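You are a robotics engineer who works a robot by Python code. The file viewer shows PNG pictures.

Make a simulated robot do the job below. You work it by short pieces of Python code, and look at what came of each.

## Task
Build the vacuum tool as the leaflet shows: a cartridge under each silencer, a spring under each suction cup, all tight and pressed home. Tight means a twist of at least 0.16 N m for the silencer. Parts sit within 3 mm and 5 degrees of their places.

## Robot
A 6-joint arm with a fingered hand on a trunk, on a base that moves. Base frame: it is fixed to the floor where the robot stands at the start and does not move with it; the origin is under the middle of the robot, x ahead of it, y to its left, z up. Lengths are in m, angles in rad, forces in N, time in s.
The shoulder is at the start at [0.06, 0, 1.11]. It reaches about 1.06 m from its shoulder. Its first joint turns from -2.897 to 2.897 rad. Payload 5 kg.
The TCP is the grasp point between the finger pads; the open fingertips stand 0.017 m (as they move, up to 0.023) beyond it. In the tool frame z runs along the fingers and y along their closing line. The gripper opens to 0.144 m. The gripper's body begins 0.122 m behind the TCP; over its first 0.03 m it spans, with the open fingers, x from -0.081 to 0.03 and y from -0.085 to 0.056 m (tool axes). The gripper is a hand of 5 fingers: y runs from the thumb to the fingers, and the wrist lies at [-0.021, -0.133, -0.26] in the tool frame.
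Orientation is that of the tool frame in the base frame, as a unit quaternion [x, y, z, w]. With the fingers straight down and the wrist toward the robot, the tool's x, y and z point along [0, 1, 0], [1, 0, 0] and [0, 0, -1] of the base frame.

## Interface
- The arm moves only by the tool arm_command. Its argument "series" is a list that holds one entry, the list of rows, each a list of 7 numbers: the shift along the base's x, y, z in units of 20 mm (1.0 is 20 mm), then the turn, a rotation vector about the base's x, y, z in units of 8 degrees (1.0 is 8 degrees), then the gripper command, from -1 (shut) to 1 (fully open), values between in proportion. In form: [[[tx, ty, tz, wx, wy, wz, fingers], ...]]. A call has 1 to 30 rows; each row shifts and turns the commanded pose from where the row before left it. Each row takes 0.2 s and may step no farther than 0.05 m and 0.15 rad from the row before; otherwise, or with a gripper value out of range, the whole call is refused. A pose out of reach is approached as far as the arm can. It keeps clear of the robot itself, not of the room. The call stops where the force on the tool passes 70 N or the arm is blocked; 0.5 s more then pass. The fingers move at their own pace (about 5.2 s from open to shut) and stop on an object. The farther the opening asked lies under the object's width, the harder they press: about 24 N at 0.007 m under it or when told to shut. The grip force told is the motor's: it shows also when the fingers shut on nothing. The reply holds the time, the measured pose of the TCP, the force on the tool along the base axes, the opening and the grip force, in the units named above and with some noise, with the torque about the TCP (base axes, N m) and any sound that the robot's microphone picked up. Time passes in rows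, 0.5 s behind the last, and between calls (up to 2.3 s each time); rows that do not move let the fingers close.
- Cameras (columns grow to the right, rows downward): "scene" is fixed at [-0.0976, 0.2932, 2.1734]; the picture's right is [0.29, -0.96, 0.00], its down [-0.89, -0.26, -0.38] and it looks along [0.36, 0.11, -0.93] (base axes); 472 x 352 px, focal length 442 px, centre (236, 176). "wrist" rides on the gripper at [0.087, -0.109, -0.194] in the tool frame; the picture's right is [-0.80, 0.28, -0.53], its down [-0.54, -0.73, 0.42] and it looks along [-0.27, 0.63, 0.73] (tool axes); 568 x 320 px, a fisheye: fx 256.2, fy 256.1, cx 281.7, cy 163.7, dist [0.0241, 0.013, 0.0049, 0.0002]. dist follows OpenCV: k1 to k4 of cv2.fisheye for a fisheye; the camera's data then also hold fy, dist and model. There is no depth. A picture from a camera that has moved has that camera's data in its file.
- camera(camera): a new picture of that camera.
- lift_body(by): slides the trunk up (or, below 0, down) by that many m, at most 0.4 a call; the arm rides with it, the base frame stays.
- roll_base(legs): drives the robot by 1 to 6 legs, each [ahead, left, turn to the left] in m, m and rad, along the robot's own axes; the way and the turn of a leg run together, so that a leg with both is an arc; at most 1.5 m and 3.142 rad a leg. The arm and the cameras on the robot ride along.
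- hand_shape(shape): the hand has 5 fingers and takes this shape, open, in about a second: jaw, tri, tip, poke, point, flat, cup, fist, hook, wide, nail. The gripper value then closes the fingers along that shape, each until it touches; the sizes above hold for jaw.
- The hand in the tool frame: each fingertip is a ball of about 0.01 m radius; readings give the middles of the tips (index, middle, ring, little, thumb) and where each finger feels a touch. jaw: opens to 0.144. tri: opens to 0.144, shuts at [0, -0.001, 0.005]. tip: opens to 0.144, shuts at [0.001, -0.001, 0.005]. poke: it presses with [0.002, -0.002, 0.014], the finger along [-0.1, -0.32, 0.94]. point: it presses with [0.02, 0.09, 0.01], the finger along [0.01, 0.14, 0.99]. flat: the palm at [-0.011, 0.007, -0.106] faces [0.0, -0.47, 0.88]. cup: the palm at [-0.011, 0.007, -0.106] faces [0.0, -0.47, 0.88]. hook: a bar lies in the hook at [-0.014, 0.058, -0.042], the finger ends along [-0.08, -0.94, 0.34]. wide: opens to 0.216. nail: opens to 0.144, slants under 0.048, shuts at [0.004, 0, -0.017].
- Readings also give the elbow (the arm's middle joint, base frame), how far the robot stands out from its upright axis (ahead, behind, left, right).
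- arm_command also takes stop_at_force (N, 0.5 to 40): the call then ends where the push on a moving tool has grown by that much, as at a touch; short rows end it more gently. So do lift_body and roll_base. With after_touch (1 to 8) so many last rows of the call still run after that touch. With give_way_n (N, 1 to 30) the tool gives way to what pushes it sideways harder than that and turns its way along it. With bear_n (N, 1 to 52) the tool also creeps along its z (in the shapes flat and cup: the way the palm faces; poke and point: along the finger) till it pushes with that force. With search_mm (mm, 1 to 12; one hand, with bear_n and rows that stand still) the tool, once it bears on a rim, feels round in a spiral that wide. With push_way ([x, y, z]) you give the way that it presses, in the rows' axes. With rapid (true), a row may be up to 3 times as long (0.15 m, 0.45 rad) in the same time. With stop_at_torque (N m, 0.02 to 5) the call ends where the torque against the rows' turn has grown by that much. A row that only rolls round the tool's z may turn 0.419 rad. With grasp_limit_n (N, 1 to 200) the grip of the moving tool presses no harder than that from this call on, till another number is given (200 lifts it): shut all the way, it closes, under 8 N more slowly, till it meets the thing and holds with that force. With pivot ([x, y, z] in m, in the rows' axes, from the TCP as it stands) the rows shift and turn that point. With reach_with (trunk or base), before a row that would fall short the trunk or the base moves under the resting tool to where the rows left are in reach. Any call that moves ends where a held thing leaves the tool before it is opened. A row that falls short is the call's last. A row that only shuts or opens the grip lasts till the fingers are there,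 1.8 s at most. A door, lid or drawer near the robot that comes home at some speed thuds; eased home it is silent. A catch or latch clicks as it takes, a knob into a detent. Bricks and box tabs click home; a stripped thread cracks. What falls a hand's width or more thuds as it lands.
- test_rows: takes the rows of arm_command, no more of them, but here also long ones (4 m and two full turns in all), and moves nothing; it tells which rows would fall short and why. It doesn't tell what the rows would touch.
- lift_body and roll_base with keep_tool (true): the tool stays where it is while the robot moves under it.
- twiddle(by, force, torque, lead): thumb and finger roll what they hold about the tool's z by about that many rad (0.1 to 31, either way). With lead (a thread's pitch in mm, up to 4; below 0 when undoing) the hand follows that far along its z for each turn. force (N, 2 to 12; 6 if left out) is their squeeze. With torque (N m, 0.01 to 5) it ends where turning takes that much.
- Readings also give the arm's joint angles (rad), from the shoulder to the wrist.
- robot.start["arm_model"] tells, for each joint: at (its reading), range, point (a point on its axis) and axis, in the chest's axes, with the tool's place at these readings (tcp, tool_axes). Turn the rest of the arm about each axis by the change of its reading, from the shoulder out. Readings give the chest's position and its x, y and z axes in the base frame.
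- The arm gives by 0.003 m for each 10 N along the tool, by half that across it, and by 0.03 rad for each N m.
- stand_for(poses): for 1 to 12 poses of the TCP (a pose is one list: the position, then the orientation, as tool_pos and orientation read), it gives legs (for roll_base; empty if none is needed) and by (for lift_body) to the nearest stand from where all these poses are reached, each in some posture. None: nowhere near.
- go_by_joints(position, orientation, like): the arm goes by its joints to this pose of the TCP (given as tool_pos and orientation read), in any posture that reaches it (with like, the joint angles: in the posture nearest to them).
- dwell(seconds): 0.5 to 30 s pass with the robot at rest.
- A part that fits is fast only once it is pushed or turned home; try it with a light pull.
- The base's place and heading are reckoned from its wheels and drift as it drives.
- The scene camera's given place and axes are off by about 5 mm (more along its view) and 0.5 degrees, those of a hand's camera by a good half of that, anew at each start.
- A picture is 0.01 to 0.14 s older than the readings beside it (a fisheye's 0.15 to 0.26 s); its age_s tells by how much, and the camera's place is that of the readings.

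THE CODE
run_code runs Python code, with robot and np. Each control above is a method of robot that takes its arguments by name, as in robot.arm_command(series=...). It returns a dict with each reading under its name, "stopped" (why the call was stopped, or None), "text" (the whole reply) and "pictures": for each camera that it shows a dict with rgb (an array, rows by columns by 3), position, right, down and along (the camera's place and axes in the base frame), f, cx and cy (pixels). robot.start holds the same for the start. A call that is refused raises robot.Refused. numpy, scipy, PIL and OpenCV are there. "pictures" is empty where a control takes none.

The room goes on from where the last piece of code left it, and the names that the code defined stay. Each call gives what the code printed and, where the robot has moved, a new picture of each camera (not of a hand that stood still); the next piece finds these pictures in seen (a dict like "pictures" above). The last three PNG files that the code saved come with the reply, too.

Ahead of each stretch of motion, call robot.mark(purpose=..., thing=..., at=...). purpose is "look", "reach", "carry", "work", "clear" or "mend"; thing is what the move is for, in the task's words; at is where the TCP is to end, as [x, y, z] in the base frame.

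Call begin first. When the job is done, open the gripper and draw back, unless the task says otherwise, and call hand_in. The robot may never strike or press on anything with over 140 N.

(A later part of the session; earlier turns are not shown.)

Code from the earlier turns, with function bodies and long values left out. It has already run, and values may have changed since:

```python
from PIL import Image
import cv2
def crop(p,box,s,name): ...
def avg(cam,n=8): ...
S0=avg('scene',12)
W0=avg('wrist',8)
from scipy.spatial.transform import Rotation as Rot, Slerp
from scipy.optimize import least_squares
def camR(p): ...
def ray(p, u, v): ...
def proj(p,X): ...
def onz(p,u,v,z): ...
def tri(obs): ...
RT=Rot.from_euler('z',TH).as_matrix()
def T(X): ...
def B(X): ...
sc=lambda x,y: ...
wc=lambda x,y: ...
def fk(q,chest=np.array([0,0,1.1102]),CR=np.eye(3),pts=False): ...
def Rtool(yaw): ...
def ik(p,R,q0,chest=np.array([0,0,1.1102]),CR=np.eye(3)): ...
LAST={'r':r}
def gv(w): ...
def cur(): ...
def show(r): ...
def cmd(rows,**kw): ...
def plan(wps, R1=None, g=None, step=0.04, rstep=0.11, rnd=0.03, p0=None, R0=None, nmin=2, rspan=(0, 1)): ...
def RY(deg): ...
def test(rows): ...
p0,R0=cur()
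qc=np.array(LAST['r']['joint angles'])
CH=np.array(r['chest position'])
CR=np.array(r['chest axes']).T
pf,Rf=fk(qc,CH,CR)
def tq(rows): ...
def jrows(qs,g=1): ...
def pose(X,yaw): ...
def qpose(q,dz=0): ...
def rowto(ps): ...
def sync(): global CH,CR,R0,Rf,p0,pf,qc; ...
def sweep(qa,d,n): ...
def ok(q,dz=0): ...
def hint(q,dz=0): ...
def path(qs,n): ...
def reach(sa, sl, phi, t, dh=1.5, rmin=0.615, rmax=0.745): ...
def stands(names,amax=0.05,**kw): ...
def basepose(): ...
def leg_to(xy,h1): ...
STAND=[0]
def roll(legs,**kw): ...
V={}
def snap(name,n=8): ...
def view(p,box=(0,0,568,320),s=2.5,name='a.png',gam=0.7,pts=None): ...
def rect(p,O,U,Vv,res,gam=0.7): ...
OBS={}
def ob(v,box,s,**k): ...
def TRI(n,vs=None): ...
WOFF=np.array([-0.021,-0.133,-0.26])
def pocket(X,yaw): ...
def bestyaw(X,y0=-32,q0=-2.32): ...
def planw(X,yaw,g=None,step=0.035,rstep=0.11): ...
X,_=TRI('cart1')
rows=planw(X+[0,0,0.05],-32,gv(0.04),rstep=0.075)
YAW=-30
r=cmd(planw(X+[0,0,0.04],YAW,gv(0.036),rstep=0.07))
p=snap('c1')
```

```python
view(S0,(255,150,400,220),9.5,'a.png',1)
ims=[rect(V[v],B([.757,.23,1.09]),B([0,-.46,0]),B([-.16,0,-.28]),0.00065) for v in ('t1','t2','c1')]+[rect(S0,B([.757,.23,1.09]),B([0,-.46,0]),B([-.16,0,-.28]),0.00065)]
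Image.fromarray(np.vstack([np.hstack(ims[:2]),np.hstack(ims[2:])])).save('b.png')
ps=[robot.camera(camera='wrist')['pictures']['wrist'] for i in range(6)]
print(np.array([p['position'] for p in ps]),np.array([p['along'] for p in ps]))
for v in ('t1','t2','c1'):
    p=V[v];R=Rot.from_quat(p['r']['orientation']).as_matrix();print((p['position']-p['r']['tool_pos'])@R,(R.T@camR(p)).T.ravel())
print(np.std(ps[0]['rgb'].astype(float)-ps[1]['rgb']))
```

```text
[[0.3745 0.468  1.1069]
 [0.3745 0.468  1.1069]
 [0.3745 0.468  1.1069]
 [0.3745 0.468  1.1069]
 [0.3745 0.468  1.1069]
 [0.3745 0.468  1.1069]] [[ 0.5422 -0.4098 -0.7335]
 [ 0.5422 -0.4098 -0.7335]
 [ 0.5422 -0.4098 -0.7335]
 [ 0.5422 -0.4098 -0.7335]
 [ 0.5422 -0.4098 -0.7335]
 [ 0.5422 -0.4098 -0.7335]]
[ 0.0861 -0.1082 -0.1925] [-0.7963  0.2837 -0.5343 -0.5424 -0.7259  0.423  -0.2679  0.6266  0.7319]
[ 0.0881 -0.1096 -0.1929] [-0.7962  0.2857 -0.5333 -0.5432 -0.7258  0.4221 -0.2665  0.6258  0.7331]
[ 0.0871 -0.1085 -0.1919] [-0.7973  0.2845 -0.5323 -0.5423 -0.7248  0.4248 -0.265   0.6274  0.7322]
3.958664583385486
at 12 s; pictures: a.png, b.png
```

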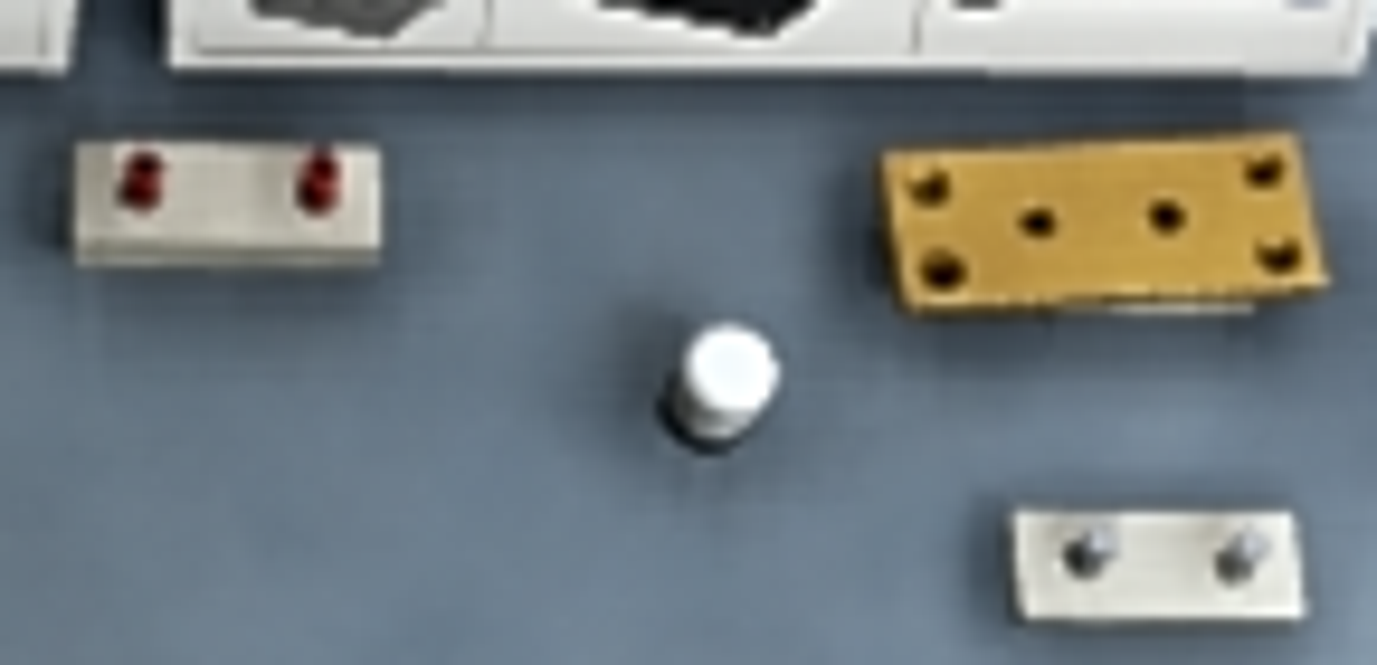

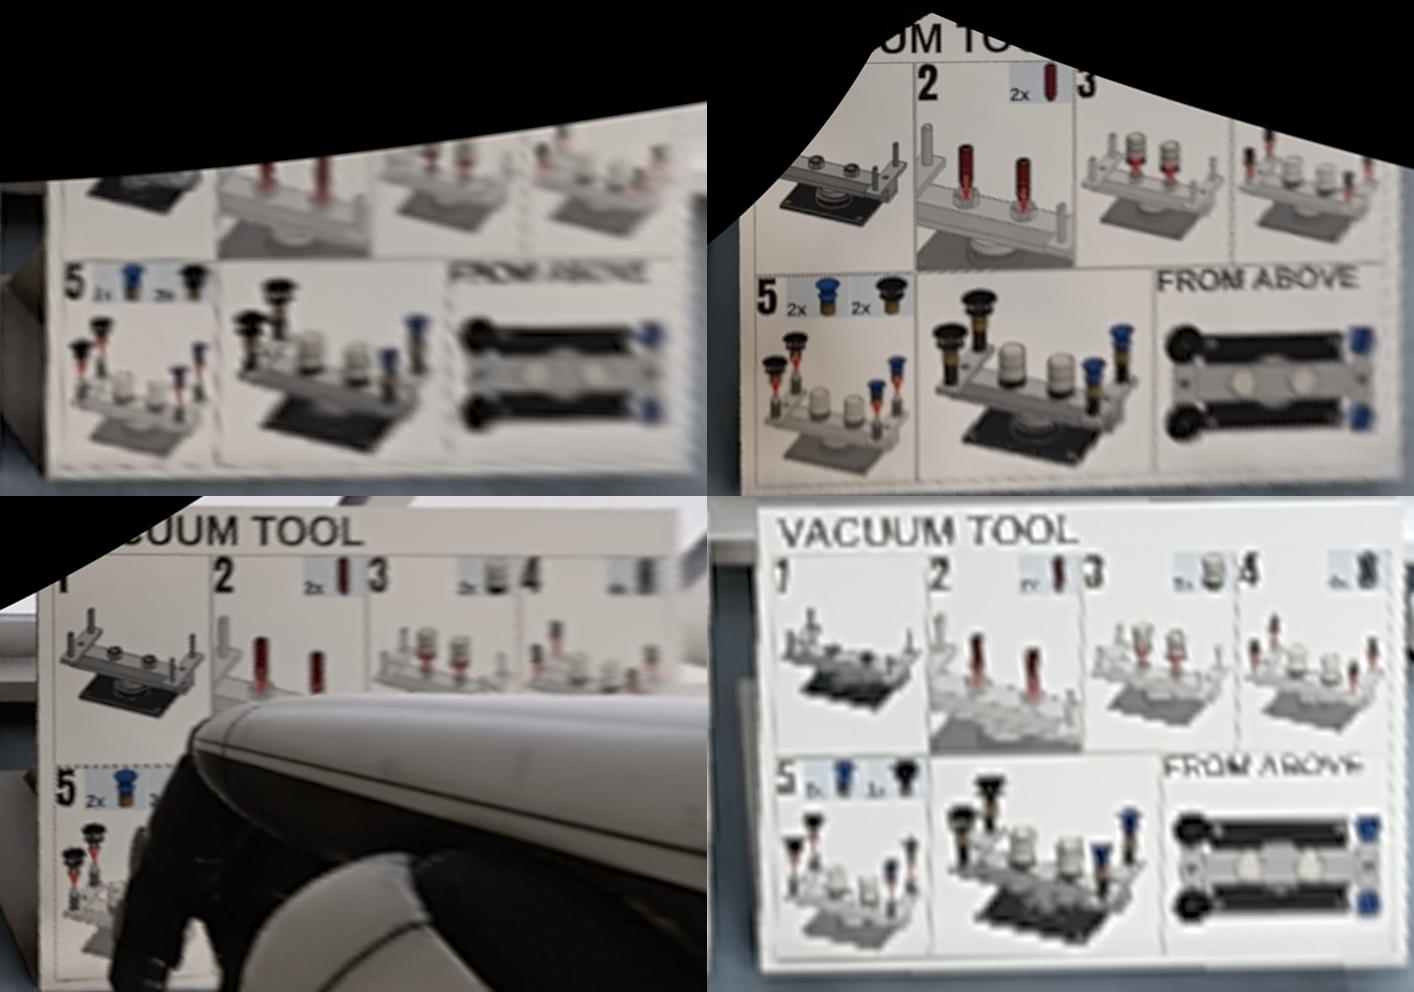

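```python
from scipy.sparse import lil_matrix
from scipy.ndimage import gaussian_filter, map_coordinates
V['S']=S0;S0['stand']=-1
ob('c1',(0,200),9,portR=(372,748),sR=(1058,765),pFR=(832,401),cR1=(928,164),cR2=(1184,178),FR=(1034,224))
ob('c1',(340,230),12,sil1=(453,458),dFL=(706,606),dNL=(755,836),dFR=(975,483),d1=(928,665),d2=(1059,588))
ob('t2',(180,40),6,dFL=(461,828),dNL=(553,882),dFR=(552,626),d1=(564,776),d2=(607,667))
ob('t2',(0,220),10,L2BL=(938,505),L1BR=(833,735))
ob('t1',(195,0),9,L2BL=(139,800),L1BR=(24,831))
ob('S',(255,150),9.5,cart1=(144,168),cart2=(323,168),bFL=(76,142),bFR=(381,146),g1=(929,187),g2=(942,270),g3=(1037,222),g4=(1166,217),g5=(1263,171),g6=(1279,255),sil1=(731,368),dFL=(1013,510),dFR=(1296,513),L2BL=(171,70),L1BR=(66,72))
ob('S',(160,150),16,portL=(485,428),portR=(785,433),sL=(188,432),sR=(1077,436),pNL=(349,715),pNR=(948,727),cL4=(110,672),cL3=(240,672),cR4=(1010,695),cR3=(1138,695),cR1=(1025,197),cR2=(1153,197))
CT=np.array([0.087,-0.109,-0.194])
CRt=Rot.from_matrix([Rot.from_quat(V[v]['r']['orientation']).as_matrix().T@camR(V[v]) for v in ('t1','t2','c1')]+[Rot.from_quat(robot.start['orientation']).as_matrix().T@camR(W0)]).mean().as_matrix()
PAR={'he':np.zeros(6),'S':np.zeros(6),'pp':np.zeros(2)};PT={};C0=np.array([0.5,0.4,0]);REF=2
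def stT(s):
    x=PAR.get(s,np.zeros(3));R=Rot.from_euler('z',x[2]).as_matrix();return R,C0-R@C0+[x[0],x[1],0]
def cam(v):
    p=V[v] if isinstance(v,str) else v
    if '_R' not in p: p['_R']=RT.T@camR(p);p['_p']=T(p['position'])
    R,o=p['_R'],p['_p'];q=dict(p)
    if p['stand']==-1:
        o=o+PAR['S'][:3];R=R@Rot.from_rotvec(PAR['S'][3:]).as_matrix()
    else:
        o=o+R@CRt.T@PAR['he'][:3];R=R@Rot.from_rotvec(PAR['he'][3:]).as_matrix();Rs,ts=stT(p['stand']);o=Rs@o+ts;R=Rs@R
        q['cx']=p['cx']+PAR['pp'][0];q['cy']=p['cy']+PAR['pp'][1]
    q['position']=o;q['right'],q['down'],q['along']=R.T;return q
def rays(p,uv):
    uv=np.atleast_2d(uv)
    if p.get('model')=='fisheye':
        x=(uv[:,0]-.5-p['cx'])/p['f'];y=(uv[:,1]-.5-p['cy'])/p['fy'];rd=np.hypot(x,y)+1e-12;k=p['dist'];th=rd.copy()
        for i in range(8): th-=(th*(1+k[0]*th**2+k[1]*th**4+k[2]*th**6+k[3]*th**8)-rd)/(1+3*k[0]*th**2+5*k[1]*th**4+7*k[2]*th**6+9*k[3]*th**8)
        d=np.c_[x/rd*np.sin(th),y/rd*np.sin(th),np.cos(th)]
    else: d=np.c_[(uv[:,0]-p['cx'])/p['f'],(uv[:,1]-p['cy'])/p['f'],np.ones(len(uv))]
    return d@camR(p).T
def onplane(p,uv,X,n):
    d=rays(p,uv);return p['position']+d*(((X-p['position'])@n)/(d@n))[:,None]
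MASK=np.ones((320,568),np.uint8)
cv2.fillPoly(MASK,[np.array([(228,320),(228,295),(250,235),(268,190),(284,150),(312,118),(350,94),(385,92),(480,150),(500,150),(568,150),(568,320)],np.int32)],0)
yy,xx=np.mgrid[:320,:568];MASK[np.hypot(xx-282,yy-164)>292]=0;MASK[:2]=0;MASK[-2:]=0;MASK[:,:2]=0;MASK[:,-2:]=0
def inmask(uv):
    i=np.floor(uv).astype(int);return (i>=0).all() and (i[:,0]<568).all() and (i[:,1]<320).all() and MASK[i[:,1],i[:,0]].all()
def gray(v):
    if '_g' not in V[v]: V[v]['_g']=V[v]['rgb'].mean(2).astype(np.float32)
    return V[v]['_g']
def match(vr,cr,vt,ct,X,n,h=7,R=6,thr=0.85):
    u0=proj(ct,X);g=np.arange(-h,h+.1,.5);G=np.stack(np.meshgrid(g,g),-1).reshape(-1,2)
    if not inmask(u0+G): return None
    ur=proj(cr,onplane(ct,u0+G,X,n))
    if not inmask(ur): return None
    m=len(g);t=map_coordinates(gray(vr),[ur[:,1]-.5,ur[:,0]-.5],order=1).reshape(m,m);t=gaussian_filter(t,1.3)[2:-2,2:-2].astype(np.float32)
    gy,gx=np.gradient(t);ev=np.linalg.eigvalsh(np.cov(np.c_[gx.ravel(),gy.ravel()].T))
    if ev[0]<0.08*ev[1] or t.std()<2.0: return None
    g2=np.arange(-h-R,h+R+.1,.5);a,b=np.meshgrid(u0[0]+g2-.5,u0[1]+g2-.5)
    im=gaussian_filter(map_coordinates(gray(vt),[b,a],order=1,mode='nearest'),1.3)[2:-2,2:-2].astype(np.float32)
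    c=cv2.matchTemplate(im,t,cv2.TM_CCOEFF_NORMED);j,i=np.unravel_index(c.argmax(),c.shape)
    if c[j,i]<thr or min(i,j)==0 or max(i,j)==len(c)-1: return None
    w=c[j-1:j+2,i-1:i+2].astype(float);gr=np.array([w[1,2]-w[1,0],w[2,1]-w[0,1]])/2;xy=(w[2,2]+w[0,0]-w[0,2]-w[2,0])/4
    d=-np.linalg.solve([[w[1,2]+w[1,0]-2*w[1,1],xy],[xy,w[2,1]+w[0,1]-2*w[1,1]]],gr)
    if abs(d).max()>1: return None
    return u0+(np.array([i,j])+d)*.5-R
# leaflet plane: a = a0 + k1*(l-0.2) + k2*(z-0.9)
PAR['pl']=np.array([0.648,0,0.577]);FE={};AOBS={}
def plane():
    x=PAR['pl'];return np.array([x[0],0.2,0.9]),np.array([1,-x[1],-x[2]])
def fept(f,C=None):
    v,u=FE[f];return onplane(C[v] if C else cam(v),np.array([u]),*plane())[0]
def addfe(v):
    c=cam(v);m=cv2.erode(MASK,np.ones((13,13),np.uint8))
    for u in cv2.goodFeaturesToTrack(cv2.GaussianBlur(gray(v),(0,0),1),400,0.01,10,mask=m,blockSize=7)[:,0]+.5:
        X=onplane(c,np.array([u]),*plane())[0]
        if .835<X[2]<1.07 and (-.2<X[1]<.19 or .255<X[1]<.645) and (X-c['position'])@rays(c,np.array([u]))[0]>0 and np.linalg.norm(X-c['position'])<.45: FE[len(FE)]=(v,u.astype(float))
def automatch(vt,R=6):
    C={v:cam(v) for v in V};k=0
    for f,(vr,u) in FE.items():
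        if vr==vt: continue
        AOBS.pop((vt,f),None);m=match(vr,C[vr],vt,C[vt],fept(f,C),plane()[1],R=R)
        if m is not None: AOBS[(vt,f)]=m;k+=1
    return k
def TRI(n,vs=None): return tri([(cam(v),*OBS[(v,m)]) for (v,m) in OBS if m==n and (vs is None or v in vs)])
def BA(keys=None,pts=True,views=None,verbose=True):
    names=sorted({n for v,n in OBS if sum(m==n for _,m in OBS)>1}) if pts else []
    for n in names:
        if n not in PT: PT[n]=TRI(n)[0]
    vs=views or sorted({v for v,n in OBS}|{v for v,f in AOBS})
    if keys is None: keys=['he','S','pl','pp']+sorted({V[v]['stand'] for v in vs}-{-1,REF})
    for k in keys: PAR.setdefault(k,np.zeros(3))
    sig={'he':np.r_[[.003]*3,[.005]*3],'S':np.r_[[.01]*3,[.015]*3],'pl':np.ones(3),'pp':np.array([.5,.5])}
    mo={v:[n for (w,n) in OBS if w==v and n in PT] for v in vs};ao={v:[f for (w,f) in AOBS if w==v] for v in vs}
    MU={v:np.array([OBS[(v,n)] for n in mo[v]]) for v in vs};AU={v:np.array([AOBS[(v,f)] for f in ao[v]]) for v in vs}
    rv=sorted({FE[f][0] for f in FE});fi={v:[f for f in FE if FE[f][0]==v] for v in rv};fu={v:np.array([FE[f][1] for f in fi[v]]) for v in rv}
    def f(x,rep=False):
        i=0
        for k in keys: n=len(PAR[k]);PAR[k]=x[i:i+n].copy();i+=n
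        for n in names: PT[n]=x[i:i+3].copy();i+=3
        C={v:cam(v) for v in set(vs)|set(rv)};FX=np.zeros((len(FE),3));out=[]
        for v in rv: FX[fi[v]]=onplane(C[v],fu[v],*plane())
        for v in vs:
            s=''
            if mo[v]:
                e=(proj(C[v],np.array([PT[n] for n in mo[v]]))-MU[v]).reshape(-1,2);out.append(e.ravel()/.25);s+=' man %d rms %.2f'%(len(e),np.sqrt((e**2).mean()))+str([(n,d.round(1).tolist()) for n,d in zip(mo[v],e) if abs(d).max()>.6])
            if ao[v]:
                e=proj(C[v],FX[ao[v]])-AU[v];out.append(e.ravel()/.3);s+=' auto %d med %.2f'%(len(e),np.median(abs(e)))
            if rep: print(v,s)
        for k in keys: out.append(PAR[k]/sig.get(k,np.array([.02,.02,.03])))
        return np.concatenate(out)
    x0=np.concatenate([PAR[k] for k in keys]+[PT[n] for n in names])
    s=least_squares(f,x0,loss='soft_l1',x_scale='jac',max_nfev=40);f(s.x,verbose);sd=np.sqrt(np.diag(np.linalg.pinv(s.jac.T@s.jac)));i=0
    for k in keys:
        n=len(PAR[k])
        if verbose: print(k,PAR[k],'+-',sd[i:i+n])
        i+=n
BA();print(PT['L2BL'],PT['L1BR'])
PAR['pl']=np.array([PT['L2BL'][0]+.577*(.9-PT['L2BL'][2]),0,.577])
for v in ('t1','t2','c1'): addfe(v)
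for it in range(2):
    print([automatch(v,R=6-2*it) for v in ('t1','t2','c1')]);BA(verbose=it==1)
for n in PT: print(n,PT[n])
```

```text
S  man 27 rms 0.19[('cL3', [-0.1, 0.6])]
c1  man 18 rms 0.10[]
t1  man 26 rms 0.17[('bFL', [-0.8, 0.1]), ('sil1', [0.6, 0.0])]
t2  man 19 rms 0.11[]
he [-0.0023  0.0003  0.0008 -0.0008  0.0023 -0.0006] +- [0.0009 0.001  0.0031 0.0034 0.0038 0.0041]
S [-0.011   0.0155  0.0149 -0.0057  0.0018 -0.0065] +- [0.01   0.0107 0.0092 0.0066 0.0074 0.0047]
pl [0. 0. 0.] +- [1. 1. 1.]
pp [ 0.0084 -0.0937] +- [0.4848 0.4789]
1 [-0.0069  0.0056  0.0062] +- [0.0022 0.0021 0.0016]
[0.5911 0.2065 0.8213] [0.5883 0.2427 0.8235]
[121, 29, 27]
[123, 30, 27]
S  man 27 rms 0.21[('cL3', [-0.0, 0.7])]
c1  man 18 rms 0.22[('L2BL', [-0.8, 0.0])] auto 27 med 0.08
t1  man 26 rms 0.18[] auto 123 med 0.07
t2  man 19 rms 0.17[] auto 30 med 0.10
he [-0.0008 -0.001   0.0008  0.0058  0.0069  0.0016] +- [0.0004 0.001  0.0032 0.0034 0.0032 0.0043]
S [-0.0246  0.0043  0.0208  0.0009 -0.0065 -0.0068] +- [0.0095 0.0083 0.0064 0.007  0.0058 0.0056]
pl [ 0.6358 -0.0187  0.5711] +- [0.0021 0.0065 0.0026]
pp [ 0.0167 -1.8295] +- [0.4453 0.5239]
1 [-0.0089  0.0091  0.0088] +- [0.0016 0.0014 0.0006]
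FR [0.5257 0.3577 0.9248]
L1BR [0.5889 0.2429 0.8211]
L2BL [0.5917 0.2066 0.8188]
bFL [0.5526 0.2406 0.8385]
bFR [0.5532 0.135  0.8402]
bNL [0.5146 0.2414 0.8408]
bNR [0.5167 0.1356 0.8414]
cL3 [0.4366 0.5238 0.8698]
cL4 [0.4311 0.5468 0.887 ]
cR1 [0.5398 0.3699 0.883 ]
cR2 [0.5393 0.3457 0.8864]
cR3 [0.4348 0.3443 0.883 ]
cR4 [0.433  0.3694 0.8857]
cart1 [0.5342 0.2188 0.864 ]
cart2 [0.5346 0.1577 0.8639]
d1 [ 0.4094 -0.1019  0.8513]
d2 [ 0.4097 -0.1533  0.8504]
dFL [ 0.4279 -0.0793  0.8275]
dFR [ 0.4278 -0.1762  0.8271]
dNL [ 0.3902 -0.0816  0.8263]
g1 [ 0.5431 -0.0581  0.8381]
g2 [ 0.5107 -0.0593  0.8399]
g3 [ 0.5297 -0.0936  0.8413]
g4 [ 0.5329 -0.1386  0.8401]
g5 [ 0.5518 -0.175   0.839 ]
g6 [ 0.5193 -0.1771  0.8392]
pNL [0.4465 0.5084 0.8219]
pNR [0.4472 0.3846 0.8232]
portL [0.4868 0.4765 0.8847]
portR [0.4857 0.4161 0.8888]
sL [0.4862 0.5365 0.8824]
sR [0.4866 0.3574 0.8857]
sil1 [0.466  0.0211 0.8596]
at 12 s; pictures: none, as the robot has not moved
```

```python
PAR['pl']=np.array([.638,0,.575,.634,0,.575]);PAR['pp']*=0;PAR['he']*=0
def plane(k):
    x=PAR['pl'][3*k:3*k+3];return np.array([x[0],0.2,0.9]),np.array([1,-x[1],-x[2]])
def fept(f,C=None):
    v,u,k=FE[f];return onplane(C[v] if C else cam(v),np.array([u]),*plane(k))[0]
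def addfe(v):
    c=cam(v);m=cv2.erode(MASK,np.ones((13,13),np.uint8))
    for u in cv2.goodFeaturesToTrack(cv2.GaussianBlur(gray(v),(0,0),1),400,0.01,9,mask=m,blockSize=7)[:,0]+.5:
        X=onplane(c,np.array([u]),*plane(0))[0]
        if .835<X[2]<1.07 and (-.2<X[1]<.19 or .255<X[1]<.645) and (X-c['position'])@rays(c,np.array([u]))[0]>0 and np.linalg.norm(X-c['position'])<.45: FE[len(FE)]=(v,u.astype(float),int(X[1]>.22))
def automatch(vt,R=6):
    C={v:cam(v) for v in V};k=0
    for f,(vr,u,pk) in FE.items():
        if vr==vt: continue
        AOBS.pop((vt,f),None);m=match(vr,C[vr],vt,C[vt],fept(f,C),plane(pk)[1],R=R)
        if m is not None: AOBS[(vt,f)]=m;k+=1
    return k
SAMEZ=[['cart1','cart2'],['portL','portR'],['sL','sR'],['pNL','pNR'],['bFL','bFR','bNL','bNR'],['cL3','cL4','cR1','cR2','cR3','cR4'],['g3','g4'],['dFL','dFR','dNL']]
def BA(keys=None,pts=True,views=None,verbose=True):
    names=sorted({n for v,n in OBS if sum(m==n for _,m in OBS)>1}) if pts else []
    for n in names:
        if n not in PT: PT[n]=TRI(n)[0]
    vs=views or sorted({v for v,n in OBS}|{v for v,f in AOBS})
    if keys is None: keys=['he','S','pl','pp']+sorted({V[v]['stand'] for v in vs}-{-1,REF})
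    for k in keys: PAR.setdefault(k,np.zeros(3))
    sig={'he':np.r_[[.003]*3,[.005]*3],'S':np.r_[[.01]*3,[.015]*3],'pl':np.ones(6),'pp':np.array([.4,.4])}
    mo={v:[n for (w,n) in OBS if w==v and n in PT] for v in vs};ao={v:[f for (w,f) in AOBS if w==v] for v in vs}
    MU={v:np.array([OBS[(v,n)] for n in mo[v]]) for v in vs};AU={v:np.array([AOBS[(v,f)] for f in ao[v]]) for v in vs}
    rv=sorted({FE[f][::2] for f in FE});fi={v:[f for f in FE if FE[f][::2]==v] for v in rv};fu={v:np.array([FE[f][1] for f in fi[v]]) for v in rv}
    def rob(e): return np.sign(e)*np.sqrt(2*np.log1p(e*e/2))
    def f(x,rep=False):
        i=0
        for k in keys: n=len(PAR[k]);PAR[k]=x[i:i+n].copy();i+=n
        for n in names: PT[n]=x[i:i+3].copy();i+=3
        C={v:cam(v) for v in set(vs)|{v for v,k in rv}};FX=np.zeros((len(FE),3));out=[]
        for v in rv: FX[fi[v]]=onplane(C[v[0]],fu[v],*plane(v[1]))
        for v in vs:
            s=''
            if mo[v]:
                e=(proj(C[v],np.array([PT[n] for n in mo[v]]))-MU[v]).reshape(-1,2);out.append(rob(e.ravel()/.25));s+=' man %d rms %.2f'%(len(e),np.sqrt((e**2).mean()))+str([(n,d.round(1).tolist()) for n,d in zip(mo[v],e) if abs(d).max()>.6])
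            if ao[v]:
                e=proj(C[v],FX[ao[v]])-AU[v];out.append(rob(e.ravel()/.2));s+=' auto %d med %.2f'%(len(e),np.median(abs(e)))
            if rep: print(v,s)
        for k in keys: out.append(PAR[k]/sig.get(k,np.array([.02,.02,.03])))
        if names:
            for g in SAMEZ: z=np.array([PT[n][2] for n in g if n in PT]);out.append((z-z.mean())/.0002)
        return np.concatenate(out)
    x0=np.concatenate([PAR[k] for k in keys]+[PT[n] for n in names])
    s=least_squares(f,x0,x_scale='jac',max_nfev=60);f(s.x,verbose);sd=np.sqrt(np.diag(np.linalg.pinv(s.jac.T@s.jac)));i=0
    for k in keys:
        n=len(PAR[k])
        if verbose: print(k,PAR[k],'+-',sd[i:i+n])
        i+=n
FE.clear();AOBS.clear();BA(keys=['he','S',1],verbose=False)
for v in ('t1','t2','c1'): addfe(v)
for it in range(2):
    print([automatch(v,R=6-2*it) for v in ('t1','t2','c1')]);BA(verbose=it==1)
for n in ['cart1','cart2','bFL','portL','portR','sL','sR','sil1','FR','pNR','cR1','L2BL']: print(n,PT[n])
def toolpose(p=None):
    # exact tool pose in the world (table) frame, from the camera's place
    if p is None: p=robot.camera(camera='wrist')['pictures']['wrist']
    Rs,ts=stT(p.get('stand',STAND[0]));R=RT.T@camR(p)@CRt.T;return Rs@(T(p['position'])-R@CT)+ts,Rs@R
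tp,tR=toolpose(V['c1']);print(tp,(proj(cam('c1'),np.array([tp+tR@V['c1']['r']['fingertips'][i] for i in (0,4)]))-[200,140])*9)
```

```text
[131, 26, 28]
[131, 27, 27]
S  man 27 rms 0.24[('cL3', [-0.8, 0.6])]
c1  man 18 rms 0.35[('L1BR', [-0.9, 0.5]), ('L2BL', [-1.3, 0.1]), ('sil1', [-1.1, -0.1])] auto 27 med 0.06
t1  man 26 rms 0.18[] auto 131 med 0.05
t2  man 19 rms 0.21[('bFL', [0.5, 0.8])] auto 27 med 0.09
he [-0.0007 -0.0016  0.0018  0.0041  0.0075  0.0008] +- [0.0003 0.0008 0.0029 0.0026 0.0023 0.0033]
S [-0.0191  0.0018  0.0205 -0.0031 -0.0083 -0.0079] +- [0.0064 0.0066 0.0045 0.0047 0.0046 0.0044]
pl [ 0.6353 -0.0136  0.5704  0.6339 -0.007   0.5764] +- [0.0019 0.005  0.0022 0.002  0.0053 0.0033]
pp [-0.5204 -1.3941] +- [0.355  0.2906]
1 [-0.0087  0.0092  0.0094] +- [0.0012 0.0011 0.0005]
cart1 [0.5335 0.219  0.864 ]
cart2 [0.5338 0.158  0.864 ]
bFL [0.5512 0.2413 0.8406]
portL [0.4844 0.4768 0.8877]
portR [0.4852 0.4159 0.8877]
sL [0.484  0.5362 0.8849]
sR [0.4861 0.3572 0.8849]
sil1 [0.4655 0.0216 0.8592]
FR [0.5252 0.3576 0.9241]
pNR [0.4466 0.3844 0.8226]
cR1 [0.5392 0.3697 0.8825]
L2BL [0.5909 0.2068 0.8182]
[0.5385 0.22   0.9126] [[721.3166 489.509 ]
 [578.1851 954.1173]]
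at 12 s; pictures: none, as the robot has not moved
```

```python
for rr in (robot.start,LAST['r']):
    p=rr['pictures']['wrist'];R=Rot.from_quat(rr['orientation']).as_matrix();print(p['position'],(p['position']-rr['tool_pos'])@R,Rot.from_matrix(R.T@camR(p)@CRt.T).as_rotvec())
print(seen['wrist']['position'],seen['wrist']['along'],V['c1']['position'],robot.camera(camera='wrist')['pictures']['wrist']['position'])
PAR['lens']=np.zeros(3)
def cam(v):
    p=V[v] if isinstance(v,str) else v
    if '_R' not in p: p['_R']=RT.T@camR(p);p['_p']=T(p['position'])
    R,o=p['_R'],p['_p'];q=dict(p)
    if p['stand']==-1:
        o=o+PAR['S'][:3];R=R@Rot.from_rotvec(PAR['S'][3:]).as_matrix()
    else:
        o=o+R@CRt.T@PAR['he'][:3];R=R@Rot.from_rotvec(PAR['he'][3:]).as_matrix();Rs,ts=stT(p['stand']);o=Rs@o+ts;R=Rs@R
        if isinstance(v,str) and 'v_'+v in PAR: x=PAR['v_'+v];o=o+x[:3];R=Rot.from_rotvec(x[3:]).as_matrix()@R
        q['cx']=p['cx']+PAR['pp'][0];q['cy']=p['cy']+PAR['pp'][1];L=PAR['lens'];q['f']=p['f']*(1+L[0]);q['fy']=p['fy']*(1+L[0]+L[1]);q['dist']=p['dist']+[L[2],0,0,0]
    q['position']=o;q['right'],q['down'],q['along']=R.T;return q
SIG={'he':np.r_[[.003]*3,[.005]*3],'S':np.r_[[.01]*3,[.015]*3],'pl':np.ones(6),'pp':np.array([.5,.5]),'lens':np.array([.01,.002,.01])}
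def sigk(k): return SIG.get(k,np.r_[[.0005]*3,[.002]*3] if isinstance(k,str) else np.array([.02,.02,.03]))
def BA(keys=None,pts=True,views=None,verbose=True):
    names=sorted({n for v,n in OBS if sum(m==n for _,m in OBS)>1}) if pts else []
    for n in names:
        if n not in PT: PT[n]=TRI(n)[0]
    vs=views or sorted({v for v,n in OBS}|{v for v,f in AOBS})
    if keys is None: keys=['he','S','pl','pp','lens']+sorted({V[v]['stand'] for v in vs}-{-1,REF})
    for k in keys: PAR.setdefault(k,0*sigk(k))
    mo={v:[n for (w,n) in OBS if w==v and n in PT] for v in vs};ao={v:[f for (w,f) in AOBS if w==v] for v in vs}
    MU={v:np.array([OBS[(v,n)] for n in mo[v]]) for v in vs};AU={v:np.array([AOBS[(v,f)] for f in ao[v]]) for v in vs}
    rv=sorted({FE[f][::2] for f in FE});fi={v:[f for f in FE if FE[f][::2]==v] for v in rv};fu={v:np.array([FE[f][1] for f in fi[v]]) for v in rv}
    def rob(e): return np.sign(e)*np.sqrt(4*np.log1p(e*e/4))
    def f(x,rep=False):
        i=0
        for k in keys: n=len(PAR[k]);PAR[k]=x[i:i+n].copy();i+=n
        for n in names: PT[n]=x[i:i+3].copy();i+=3
        C={v:cam(v) for v in set(vs)|{v for v,k in rv}};FX=np.zeros((len(FE),3));out=[]
        for v in rv: FX[fi[v]]=onplane(C[v[0]],fu[v],*plane(v[1]))
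        for v in vs:
            s=''
            if mo[v]:
                e=(proj(C[v],np.array([PT[n] for n in mo[v]]))-MU[v]).reshape(-1,2);out.append(rob(e.ravel()/.25));s+=' man %d rms %.2f'%(len(e),np.sqrt((e**2).mean()))+str([(n,d.round(1).tolist()) for n,d in zip(mo[v],e) if abs(d).max()>.6])
            if ao[v]:
                e=proj(C[v],FX[ao[v]])-AU[v];out.append(rob(e.ravel()/.2));s+=' auto %d med %.2f'%(len(e),np.median(abs(e)))
            if rep: print(v,s)
        for k in keys: out.append(PAR[k]/sigk(k))
        if names:
            for g in SAMEZ: z=np.array([PT[n][2] for n in g if n in PT]);out.append((z-z.mean())/.0002)
        return np.concatenate(out)
    x0=np.concatenate([PAR[k] for k in keys]+[PT[n] for n in names])
    s=least_squares(f,x0,x_scale='jac',max_nfev=60);f(s.x,verbose);sd=np.sqrt(np.diag(np.linalg.pinv(s.jac.T@s.jac)));i=0
    for k in keys:
        n=len(PAR[k])
        if verbose: print(k,PAR[k],'+-',sd[i:i+n])
        i+=n
    return s.cost
print(BA(keys=['he','S','pl','pp',1],verbose=False))
print(BA(),PT['cart1'])
PAR['lens']*=0
print(BA(keys=['he','S','pl','pp',1,'v_t1','v_t2','v_c1']),PT['cart1'])
```

```text
[-0.378   0.6493  1.1651] [ 0.0874 -0.1094 -0.1943] [-0.0006  0.0001  0.0001]
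Traceback (most recent call last):
  File "code38", line 3, in <module>
    p=rr['pictures']['wrist'];R=Rot.from_quat(rr['orientation']).as_matrix();print(p['position'],(p['position']-rr['tool_pos'])@R,Rot.from_matrix(R.T@camR(p)@CRt.T).as_rotvec())
      ~~~~~~~~~~~~~~^^^^^^^^^
KeyError: 'wrist'
at 12 s; pictures: none, as the robot has not moved
```

```python
print(V['c1']['position'],robot.camera(camera='wrist')['pictures']['wrist']['position'])
PAR['lens']=np.zeros(3)
def cam(v):
    p=V[v] if isinstance(v,str) else v
    if '_R' not in p: p['_R']=RT.T@camR(p);p['_p']=T(p['position'])
    R,o=p['_R'],p['_p'];q=dict(p)
    if p['stand']==-1:
        o=o+PAR['S'][:3];R=R@Rot.from_rotvec(PAR['S'][3:]).as_matrix()
    else:
        o=o+R@CRt.T@PAR['he'][:3];R=R@Rot.from_rotvec(PAR['he'][3:]).as_matrix();Rs,ts=stT(p['stand']);o=Rs@o+ts;R=Rs@R
        if isinstance(v,str) and 'v_'+v in PAR: x=PAR['v_'+v];o=o+x[:3];R=Rot.from_rotvec(x[3:]).as_matrix()@R
        q['cx']=p['cx']+PAR['pp'][0];q['cy']=p['cy']+PAR['pp'][1];L=PAR['lens'];q['f']=p['f']*(1+L[0]);q['fy']=p['fy']*(1+L[0]+L[1]);q['dist']=p['dist']+[L[2],0,0,0]
    q['position']=o;q['right'],q['down'],q['along']=R.T;return q
SIG={'he':np.r_[[.003]*3,[.005]*3],'S':np.r_[[.01]*3,[.015]*3],'pl':np.ones(6),'pp':np.array([.5,.5]),'lens':np.array([.01,.002,.01])}
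def sigk(k): return SIG.get(k,np.r_[[.0005]*3,[.002]*3] if isinstance(k,str) else np.array([.02,.02,.03]))
def BA(keys=None,pts=True,views=None,verbose=True):
    names=sorted({n for v,n in OBS if sum(m==n for _,m in OBS)>1}) if pts else []
    for n in names:
        if n not in PT: PT[n]=TRI(n)[0]
    vs=views or sorted({v for v,n in OBS}|{v for v,f in AOBS})
    if keys is None: keys=['he','S','pl','pp','lens']+sorted({V[v]['stand'] for v in vs}-{-1,REF})
    for k in keys: PAR.setdefault(k,0*sigk(k))
    mo={v:[n for (w,n) in OBS if w==v and n in PT] for v in vs};ao={v:[f for (w,f) in AOBS if w==v] for v in vs}
    MU={v:np.array([OBS[(v,n)] for n in mo[v]]) for v in vs};AU={v:np.array([AOBS[(v,f)] for f in ao[v]]) for v in vs}
    rv=sorted({FE[f][::2] for f in FE});fi={v:[f for f in FE if FE[f][::2]==v] for v in rv};fu={v:np.array([FE[f][1] for f in fi[v]]) for v in rv}
    def rob(e): return np.sign(e)*np.sqrt(4*np.log1p(e*e/4))
    def f(x,rep=False):
        i=0
        for k in keys: n=len(PAR[k]);PAR[k]=x[i:i+n].copy();i+=n
        for n in names: PT[n]=x[i:i+3].copy();i+=3
        C={v:cam(v) for v in set(vs)|{v for v,k in rv}};FX=np.zeros((len(FE),3));out=[]
        for v in rv: FX[fi[v]]=onplane(C[v[0]],fu[v],*plane(v[1]))
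        for v in vs:
            s=''
            if mo[v]:
                e=(proj(C[v],np.array([PT[n] for n in mo[v]]))-MU[v]).reshape(-1,2);out.append(rob(e.ravel()/.25));s+=' man %d rms %.2f'%(len(e),np.sqrt((e**2).mean()))+str([(n,d.round(1).tolist()) for n,d in zip(mo[v],e) if abs(d).max()>.6])
            if ao[v]:
                e=proj(C[v],FX[ao[v]])-AU[v];out.append(rob(e.ravel()/.2));s+=' auto %d med %.2f'%(len(e),np.median(abs(e)))
            if rep: print(v,s)
        for k in keys: out.append(PAR[k]/sigk(k))
        if names:
            for g in SAMEZ: z=np.array([PT[n][2] for n in g if n in PT]);out.append((z-z.mean())/.0002)
        return np.concatenate(out)
    x0=np.concatenate([PAR[k] for k in keys]+[PT[n] for n in names])
    s=least_squares(f,x0,x_scale='jac',max_nfev=60);f(s.x,verbose);sd=np.sqrt(np.diag(np.linalg.pinv(s.jac.T@s.jac)));i=0
    for k in keys:
        n=len(PAR[k])
        if verbose: print(k,PAR[k],'+-',sd[i:i+n])
        i+=n
    return s.cost
print(BA(keys=['he','S','pl','pp',1],verbose=False))
print(BA(),PT['cart1'])
PAR['lens']*=0
print(BA(keys=['he','S','pl','pp',1,'v_t1','v_t2','v_c1']),PT['cart1'])
```

```text
[0.3745 0.468  1.1069] [0.3745 0.468  1.1069]
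118.71141152692613
S  man 27 rms 0.24[('L1BR', [0.6, -0.2]), ('cL3', [-0.8, 0.6])]
c1  man 18 rms 0.23[('L2BL', [-1.0, 0.2])] auto 27 med 0.05
t1  man 26 rms 0.20[] auto 131 med 0.05
t2  man 19 rms 0.19[('bFL', [0.2, 0.8])] auto 27 med 0.07
he [-0.001  -0.0021  0.0014  0.0039  0.0106 -0.0002] +- [0.0005 0.001  0.0029 0.0026 0.0027 0.0034]
S [-0.017  -0.0011  0.0156 -0.0032 -0.0099 -0.0077] +- [0.0063 0.0065 0.0052 0.0046 0.0045 0.0044]
pl [ 0.6331 -0.0095  0.5704  0.6318 -0.0071  0.5747] +- [0.0023 0.0051 0.0032 0.0025 0.0057 0.0033]
pp [-0.309  -1.4191] +- [0.4237 0.3309]
lens [0.0008 0.0021 0.0004] +- [0.002  0.0011 0.0011]
1 [-0.0072  0.0082  0.0101] +- [0.0013 0.0012 0.0006]
106.3958389883214 [0.5325 0.2187 0.8658]
S  man 27 rms 0.21[('cL3', [-0.6, 0.5])]
c1  man 18 rms 0.20[('L1BR', [-0.5, 0.6]), ('L2BL', [-0.6, 0.2])] auto 27 med 0.04
t1  man 26 rms 0.21[('sil1', [0.7, -0.0])] auto 131 med 0.05
t2  man 19 rms 0.11[] auto 27 med 0.07
he [-0.0021 -0.0017  0.001  -0.      0.0069 -0.002 ] +- [0.001  0.0011 0.0029 0.0031 0.003  0.0037]
S [-0.0129  0.004   0.0111 -0.0039 -0.0064 -0.0078] +- [0.0066 0.0064 0.0058 0.0048 0.0046 0.0045]
pl [ 0.6311 -0.0216  0.5723  0.6289 -0.0089  0.572 ] +- [0.0028 0.0055 0.0044 0.0029 0.0055 0.0048]
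pp [ 0.127  -0.0861] +- [0.4311 0.4014]
1 [-0.0057  0.0051  0.0066] +- [0.0018 0.0017 0.0025]
v_t1 [-0.      0.     -0.0002  0.0007  0.0011  0.    ] +- [0.0005 0.0005 0.0005 0.0012 0.0014 0.002 ]
v_t2 [ 0.      0.0001 -0.0001  0.0004  0.0018  0.0015] +- [0.0005 0.0005 0.0004 0.0017 0.0016 0.0015]
v_c1 [-0.     -0.0001  0.0003  0.0002 -0.0025 -0.0018] +- [0.0005 0.0005 0.0005 0.0015 0.0016 0.0015]
87.41162817435021 [0.5324 0.2197 0.8682]
at 12 s; pictures: none, as the robot has not moved
```

```python
PINCH=np.array([0.001,-0.0013,0.0057])
def cur():
    p=robot.camera(camera='wrist')['pictures']['wrist'];R=camR(p)@CRt.T;return p['position']-R@CT,R
def w2b(X):
    Rs,ts=stT(STAND[0]);return B(Rs.T@(np.array(X)-ts))
def tcp_for(X,off=PINCH,yaw=None): return w2b(X)-RY(YAW if yaw is None else yaw)@off
def mark(pu,th,X): robot.mark(purpose=pu,thing=th,at=[float(x) for x in X])
def tips(v):
    tp,tR=toolpose(V[v]);return np.array([tp+tR@V[v]['r']['fingertips'][i] for i in (0,4)])
G=tcp_for([0.533,0.2195,0.866-0.008])
mark('reach','cartridge',G)
r=cmd(plan([G],RY(YAW),gv(0.028),step=0.014));print(r['fingertips'])
p=snap('c2');print(T(G),T(cur()[0]))
view(cam('c2'),(220,170,320,260),13,'b.png',pts=np.vstack([PT['cart1'],tips('c2')]))
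```

```text
t 13.4 T [0.5326 0.2157 0.8648] yawT -29.9 zT [-0.004 -0.002 -1.   ] F_T [ 0.5 -0.9 -0.3] M [0.01, -0.01, 0.0] w 0.0322 ff 0.1 stop None
   | joints allow a turn about the tool's z of: [0.349, 0.0]
[[0.0074, 0.0244, 0.006], [-0.0176, -0.006, -0.0666], [-0.0365, -0.0091, -0.0782], [-0.0518, -0.0124, -0.0867], [-0.0007, -0.0256, 0.0034]]
[0.5336 0.218  0.8637] [0.5332 0.2159 0.8631]
at 13 s; pictures: scene, wrist, b.png
```

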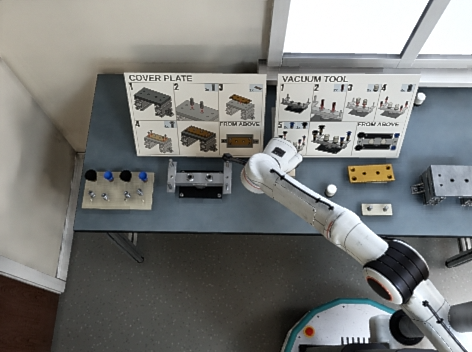

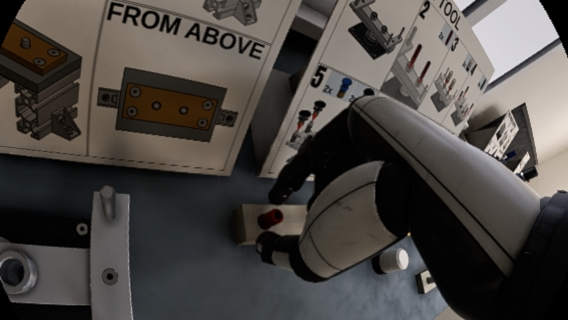

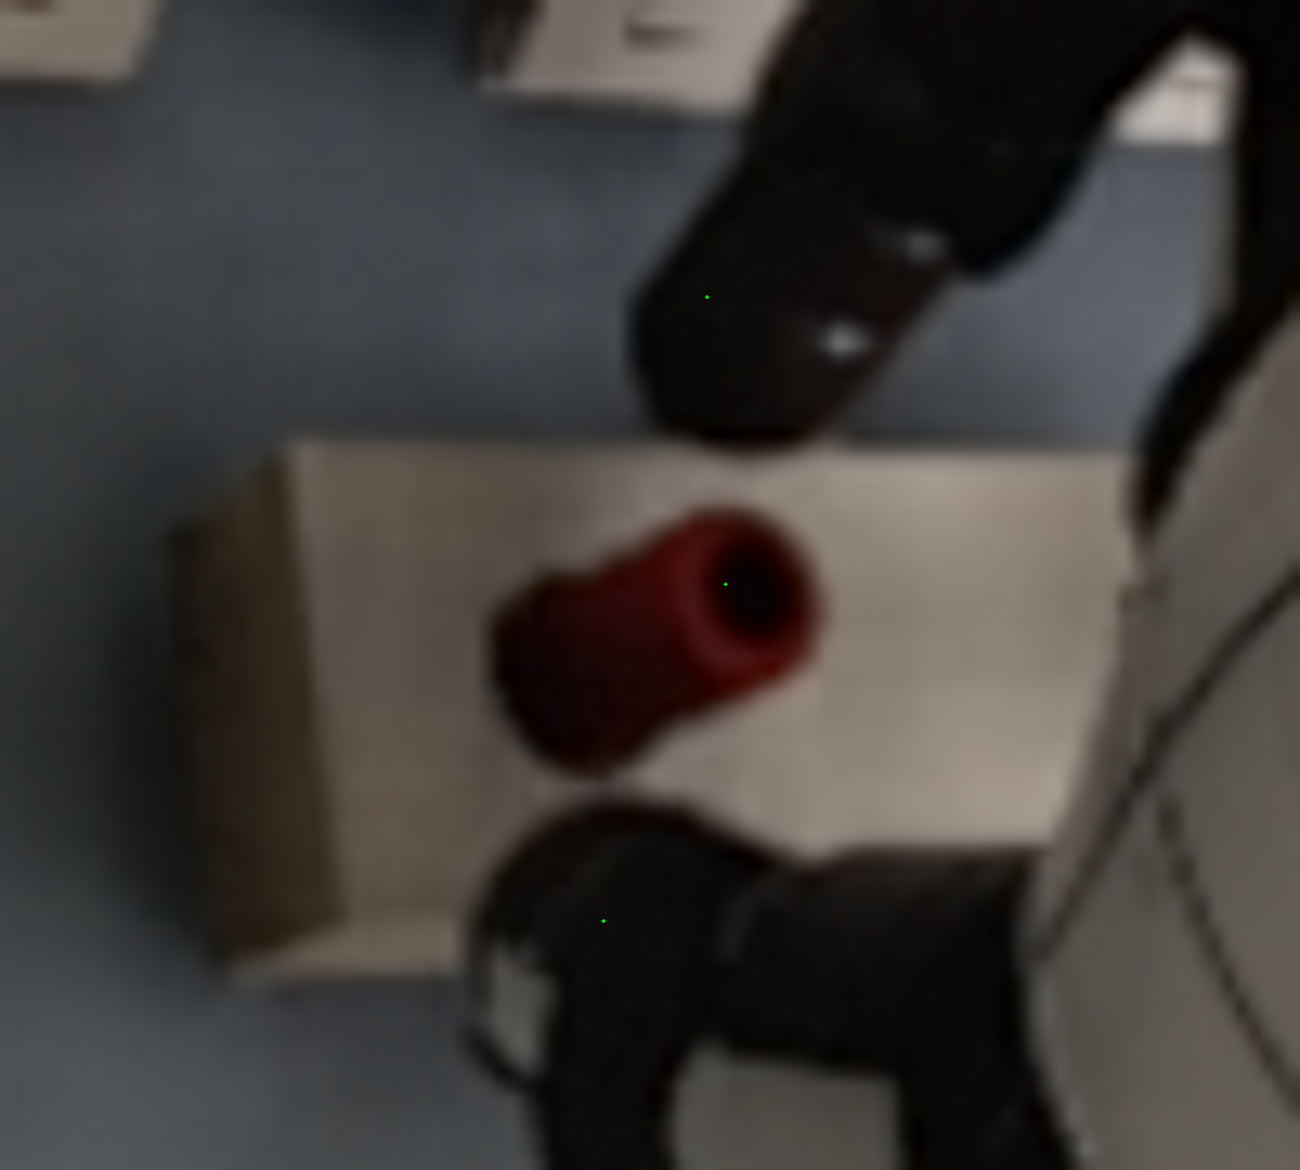

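```python
print(T(V['c2']['position']),V['c2']['along'])
for i in range(3):
    r=robot.dwell(seconds=0.5);p=robot.camera(camera='wrist')['pictures']['wrist']
    print(r['time_s'],T(r['tool_pos']),T(cur()[0]),T(p['position']),p['along'],r['fingertips'][0],r['fingertips'][4],r['width'],r['joint angles'],r['robot x, y, heading'],r['chest position'])
LAST['r']=r
print(robot.camera(camera='wrist').keys())
ob('c2',(220,170),13,cart1=(750,591),bFL=(288,441))
print(automatch('c2'))
print(BA(keys=['he','S','pl','pp',1,'v_t1','v_t2','v_c1','v_c2']),PT['cart1'])
```

```text
[0.4831 0.3458 1.0573] [ 0.5385 -0.4137 -0.7341]
13.9 [0.5326 0.2157 0.865 ] [0.5332 0.2159 0.8633] [0.4831 0.3458 1.0575] [ 0.5385 -0.4137 -0.7341] [0.0092, 0.0235, 0.0062] [-0.0007, -0.0256, 0.0034] 0.033 [-2.34, 1.134, 0.0, 0.934, -1.073, 1.192, 1.354] [-0.0574, -0.1982, -1.291] [-0.0551, -0.1981, 1.1747]
14.5 [0.5326 0.2157 0.865 ] [0.5332 0.216  0.8634] [0.4831 0.3458 1.0576] [ 0.5385 -0.4137 -0.7341] [0.0092, 0.0235, 0.0062] [-0.0007, -0.0256, 0.0034] 0.0334 [-2.34, 1.134, 0.0, 0.934, -1.073, 1.192, 1.354] [-0.0574, -0.1982, -1.291] [-0.0551, -0.1981, 1.1747]
15.0 [0.5326 0.2157 0.865 ] [0.5332 0.216  0.8634] [0.4831 0.3458 1.0576] [ 0.5385 -0.4137 -0.7341] [0.0092, 0.0235, 0.0062] [-0.0007, -0.0256, 0.0034] 0.0334 [-2.34, 1.134, 0.0, 0.934, -1.073, 1.192, 1.354] [-0.0574, -0.1982, -1.291] [-0.0551, -0.1981, 1.1747]
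dict_keys(['stopped', 'text', 'taken', 'pictures'])
135
S  man 27 rms 0.21[('cL3', [-0.6, 0.5])]
c1  man 18 rms 0.19[('L1BR', [-0.5, 0.6]), ('L2BL', [-0.6, 0.2])] auto 27 med 0.04
c2  man 2 rms 0.17[] auto 135 med 0.04
t1  man 26 rms 0.21[('sil1', [0.7, -0.0])] auto 131 med 0.05
t2  man 19 rms 0.12[] auto 27 med 0.08
he [-0.0016 -0.0016  0.0008  0.0001  0.0082 -0.0028] +- [0.0009 0.001  0.0029 0.003  0.0028 0.0036]
S [-0.0115  0.0036  0.0102 -0.0045 -0.0062 -0.0088] +- [0.0063 0.0064 0.0051 0.0047 0.0045 0.0045]
pl [ 0.6306 -0.0208  0.5746  0.6283 -0.0083  0.5735] +- [0.0024 0.0052 0.0035 0.0024 0.0054 0.004 ]
pp [ 0.0786 -0.1327] +- [0.4141 0.3835]
1 [-0.0056  0.0044  0.0073] +- [0.0016 0.0015 0.0024]
v_t1 [-0.      0.     -0.0003  0.0006  0.0014  0.    ] +- [0.0005 0.0005 0.0004 0.0012 0.0013 0.002 ]
v_t2 [0.     0.0001 0.     0.0002 0.0019 0.0022] +- [0.0005 0.0005 0.0004 0.0016 0.0015 0.0012]
v_c1 [-0.0001 -0.0008  0.0003  0.0004 -0.0013 -0.0013] +- [0.0004 0.0004 0.0003 0.0012 0.0013 0.0012]
v_c2 [ 0.0001  0.0007 -0.0001 -0.0001 -0.0013 -0.0012] +- [0.0004 0.0004 0.0004 0.0012 0.0014 0.0012]
104.78516135231577 [0.5322 0.2192 0.8691]
at 15 s; pictures: scene, wrist
```

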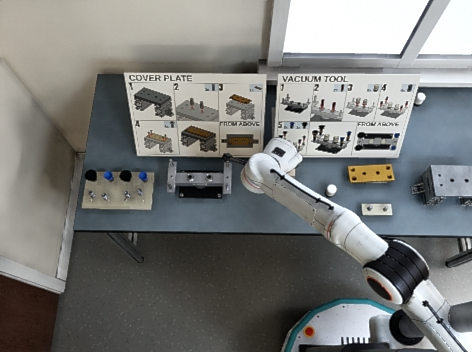

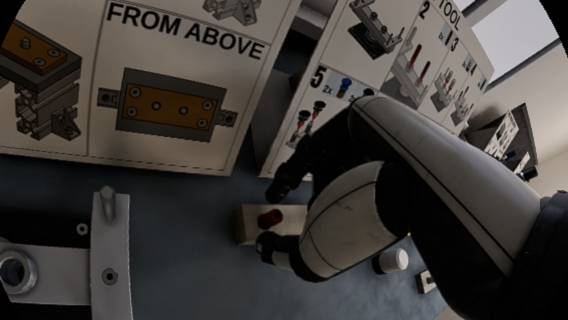

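```python
print(r['text']);print(PT['bFL'])
p=snap('c3');view(cam('c3'),(220,130,340,270),8,'b.png',0.5,pts=np.vstack([PT['cart1'],tips('c3')]))
view(cam('c2'),(220,130,340,270),8,'a.png',0.5)
```

```text
time_s: 15.0
tool_pos: [0.4543, 0.3518, 0.865]
orientation: [0.789, 0.614, -0.002, 0.0]
wrist_force: [0.6, -0.1, -0.4]
mean force: [-0.23, 0.02, 0.03]
moment: [0.0, 0.05, 0.0]
width: 0.0334
finger_force: 0.1
shape: tip
fingertips: [[0.0092, 0.0235, 0.0062], [-0.0193, -0.0061, -0.0673], [-0.0365, -0.0091, -0.0782], [-0.0518, -0.0124, -0.0867], [-0.0007, -0.0256, 0.0034]]
joint angles: [-2.34, 1.134, 0.0, 0.934, -1.073, 1.192, 1.354]
elbow: [0.1289, 0.0338, 1.2894]
trunk travel left (down, up): [-0.584, 0.006]
robot x, y, heading: [-0.0574, -0.1982, -1.291]
stands out: [0.319, 0.55, 0.707, 0.319]
chest position: [-0.0551, -0.1981, 1.1747]
chest axes: [[0.2716, -0.9624, 0.002], [0.9624, 0.2716, -0.0022], [0.0016, 0.0025, 1.0]]
[0.55   0.2411 0.8451]
at 15 s; pictures: b.png, a.png
```

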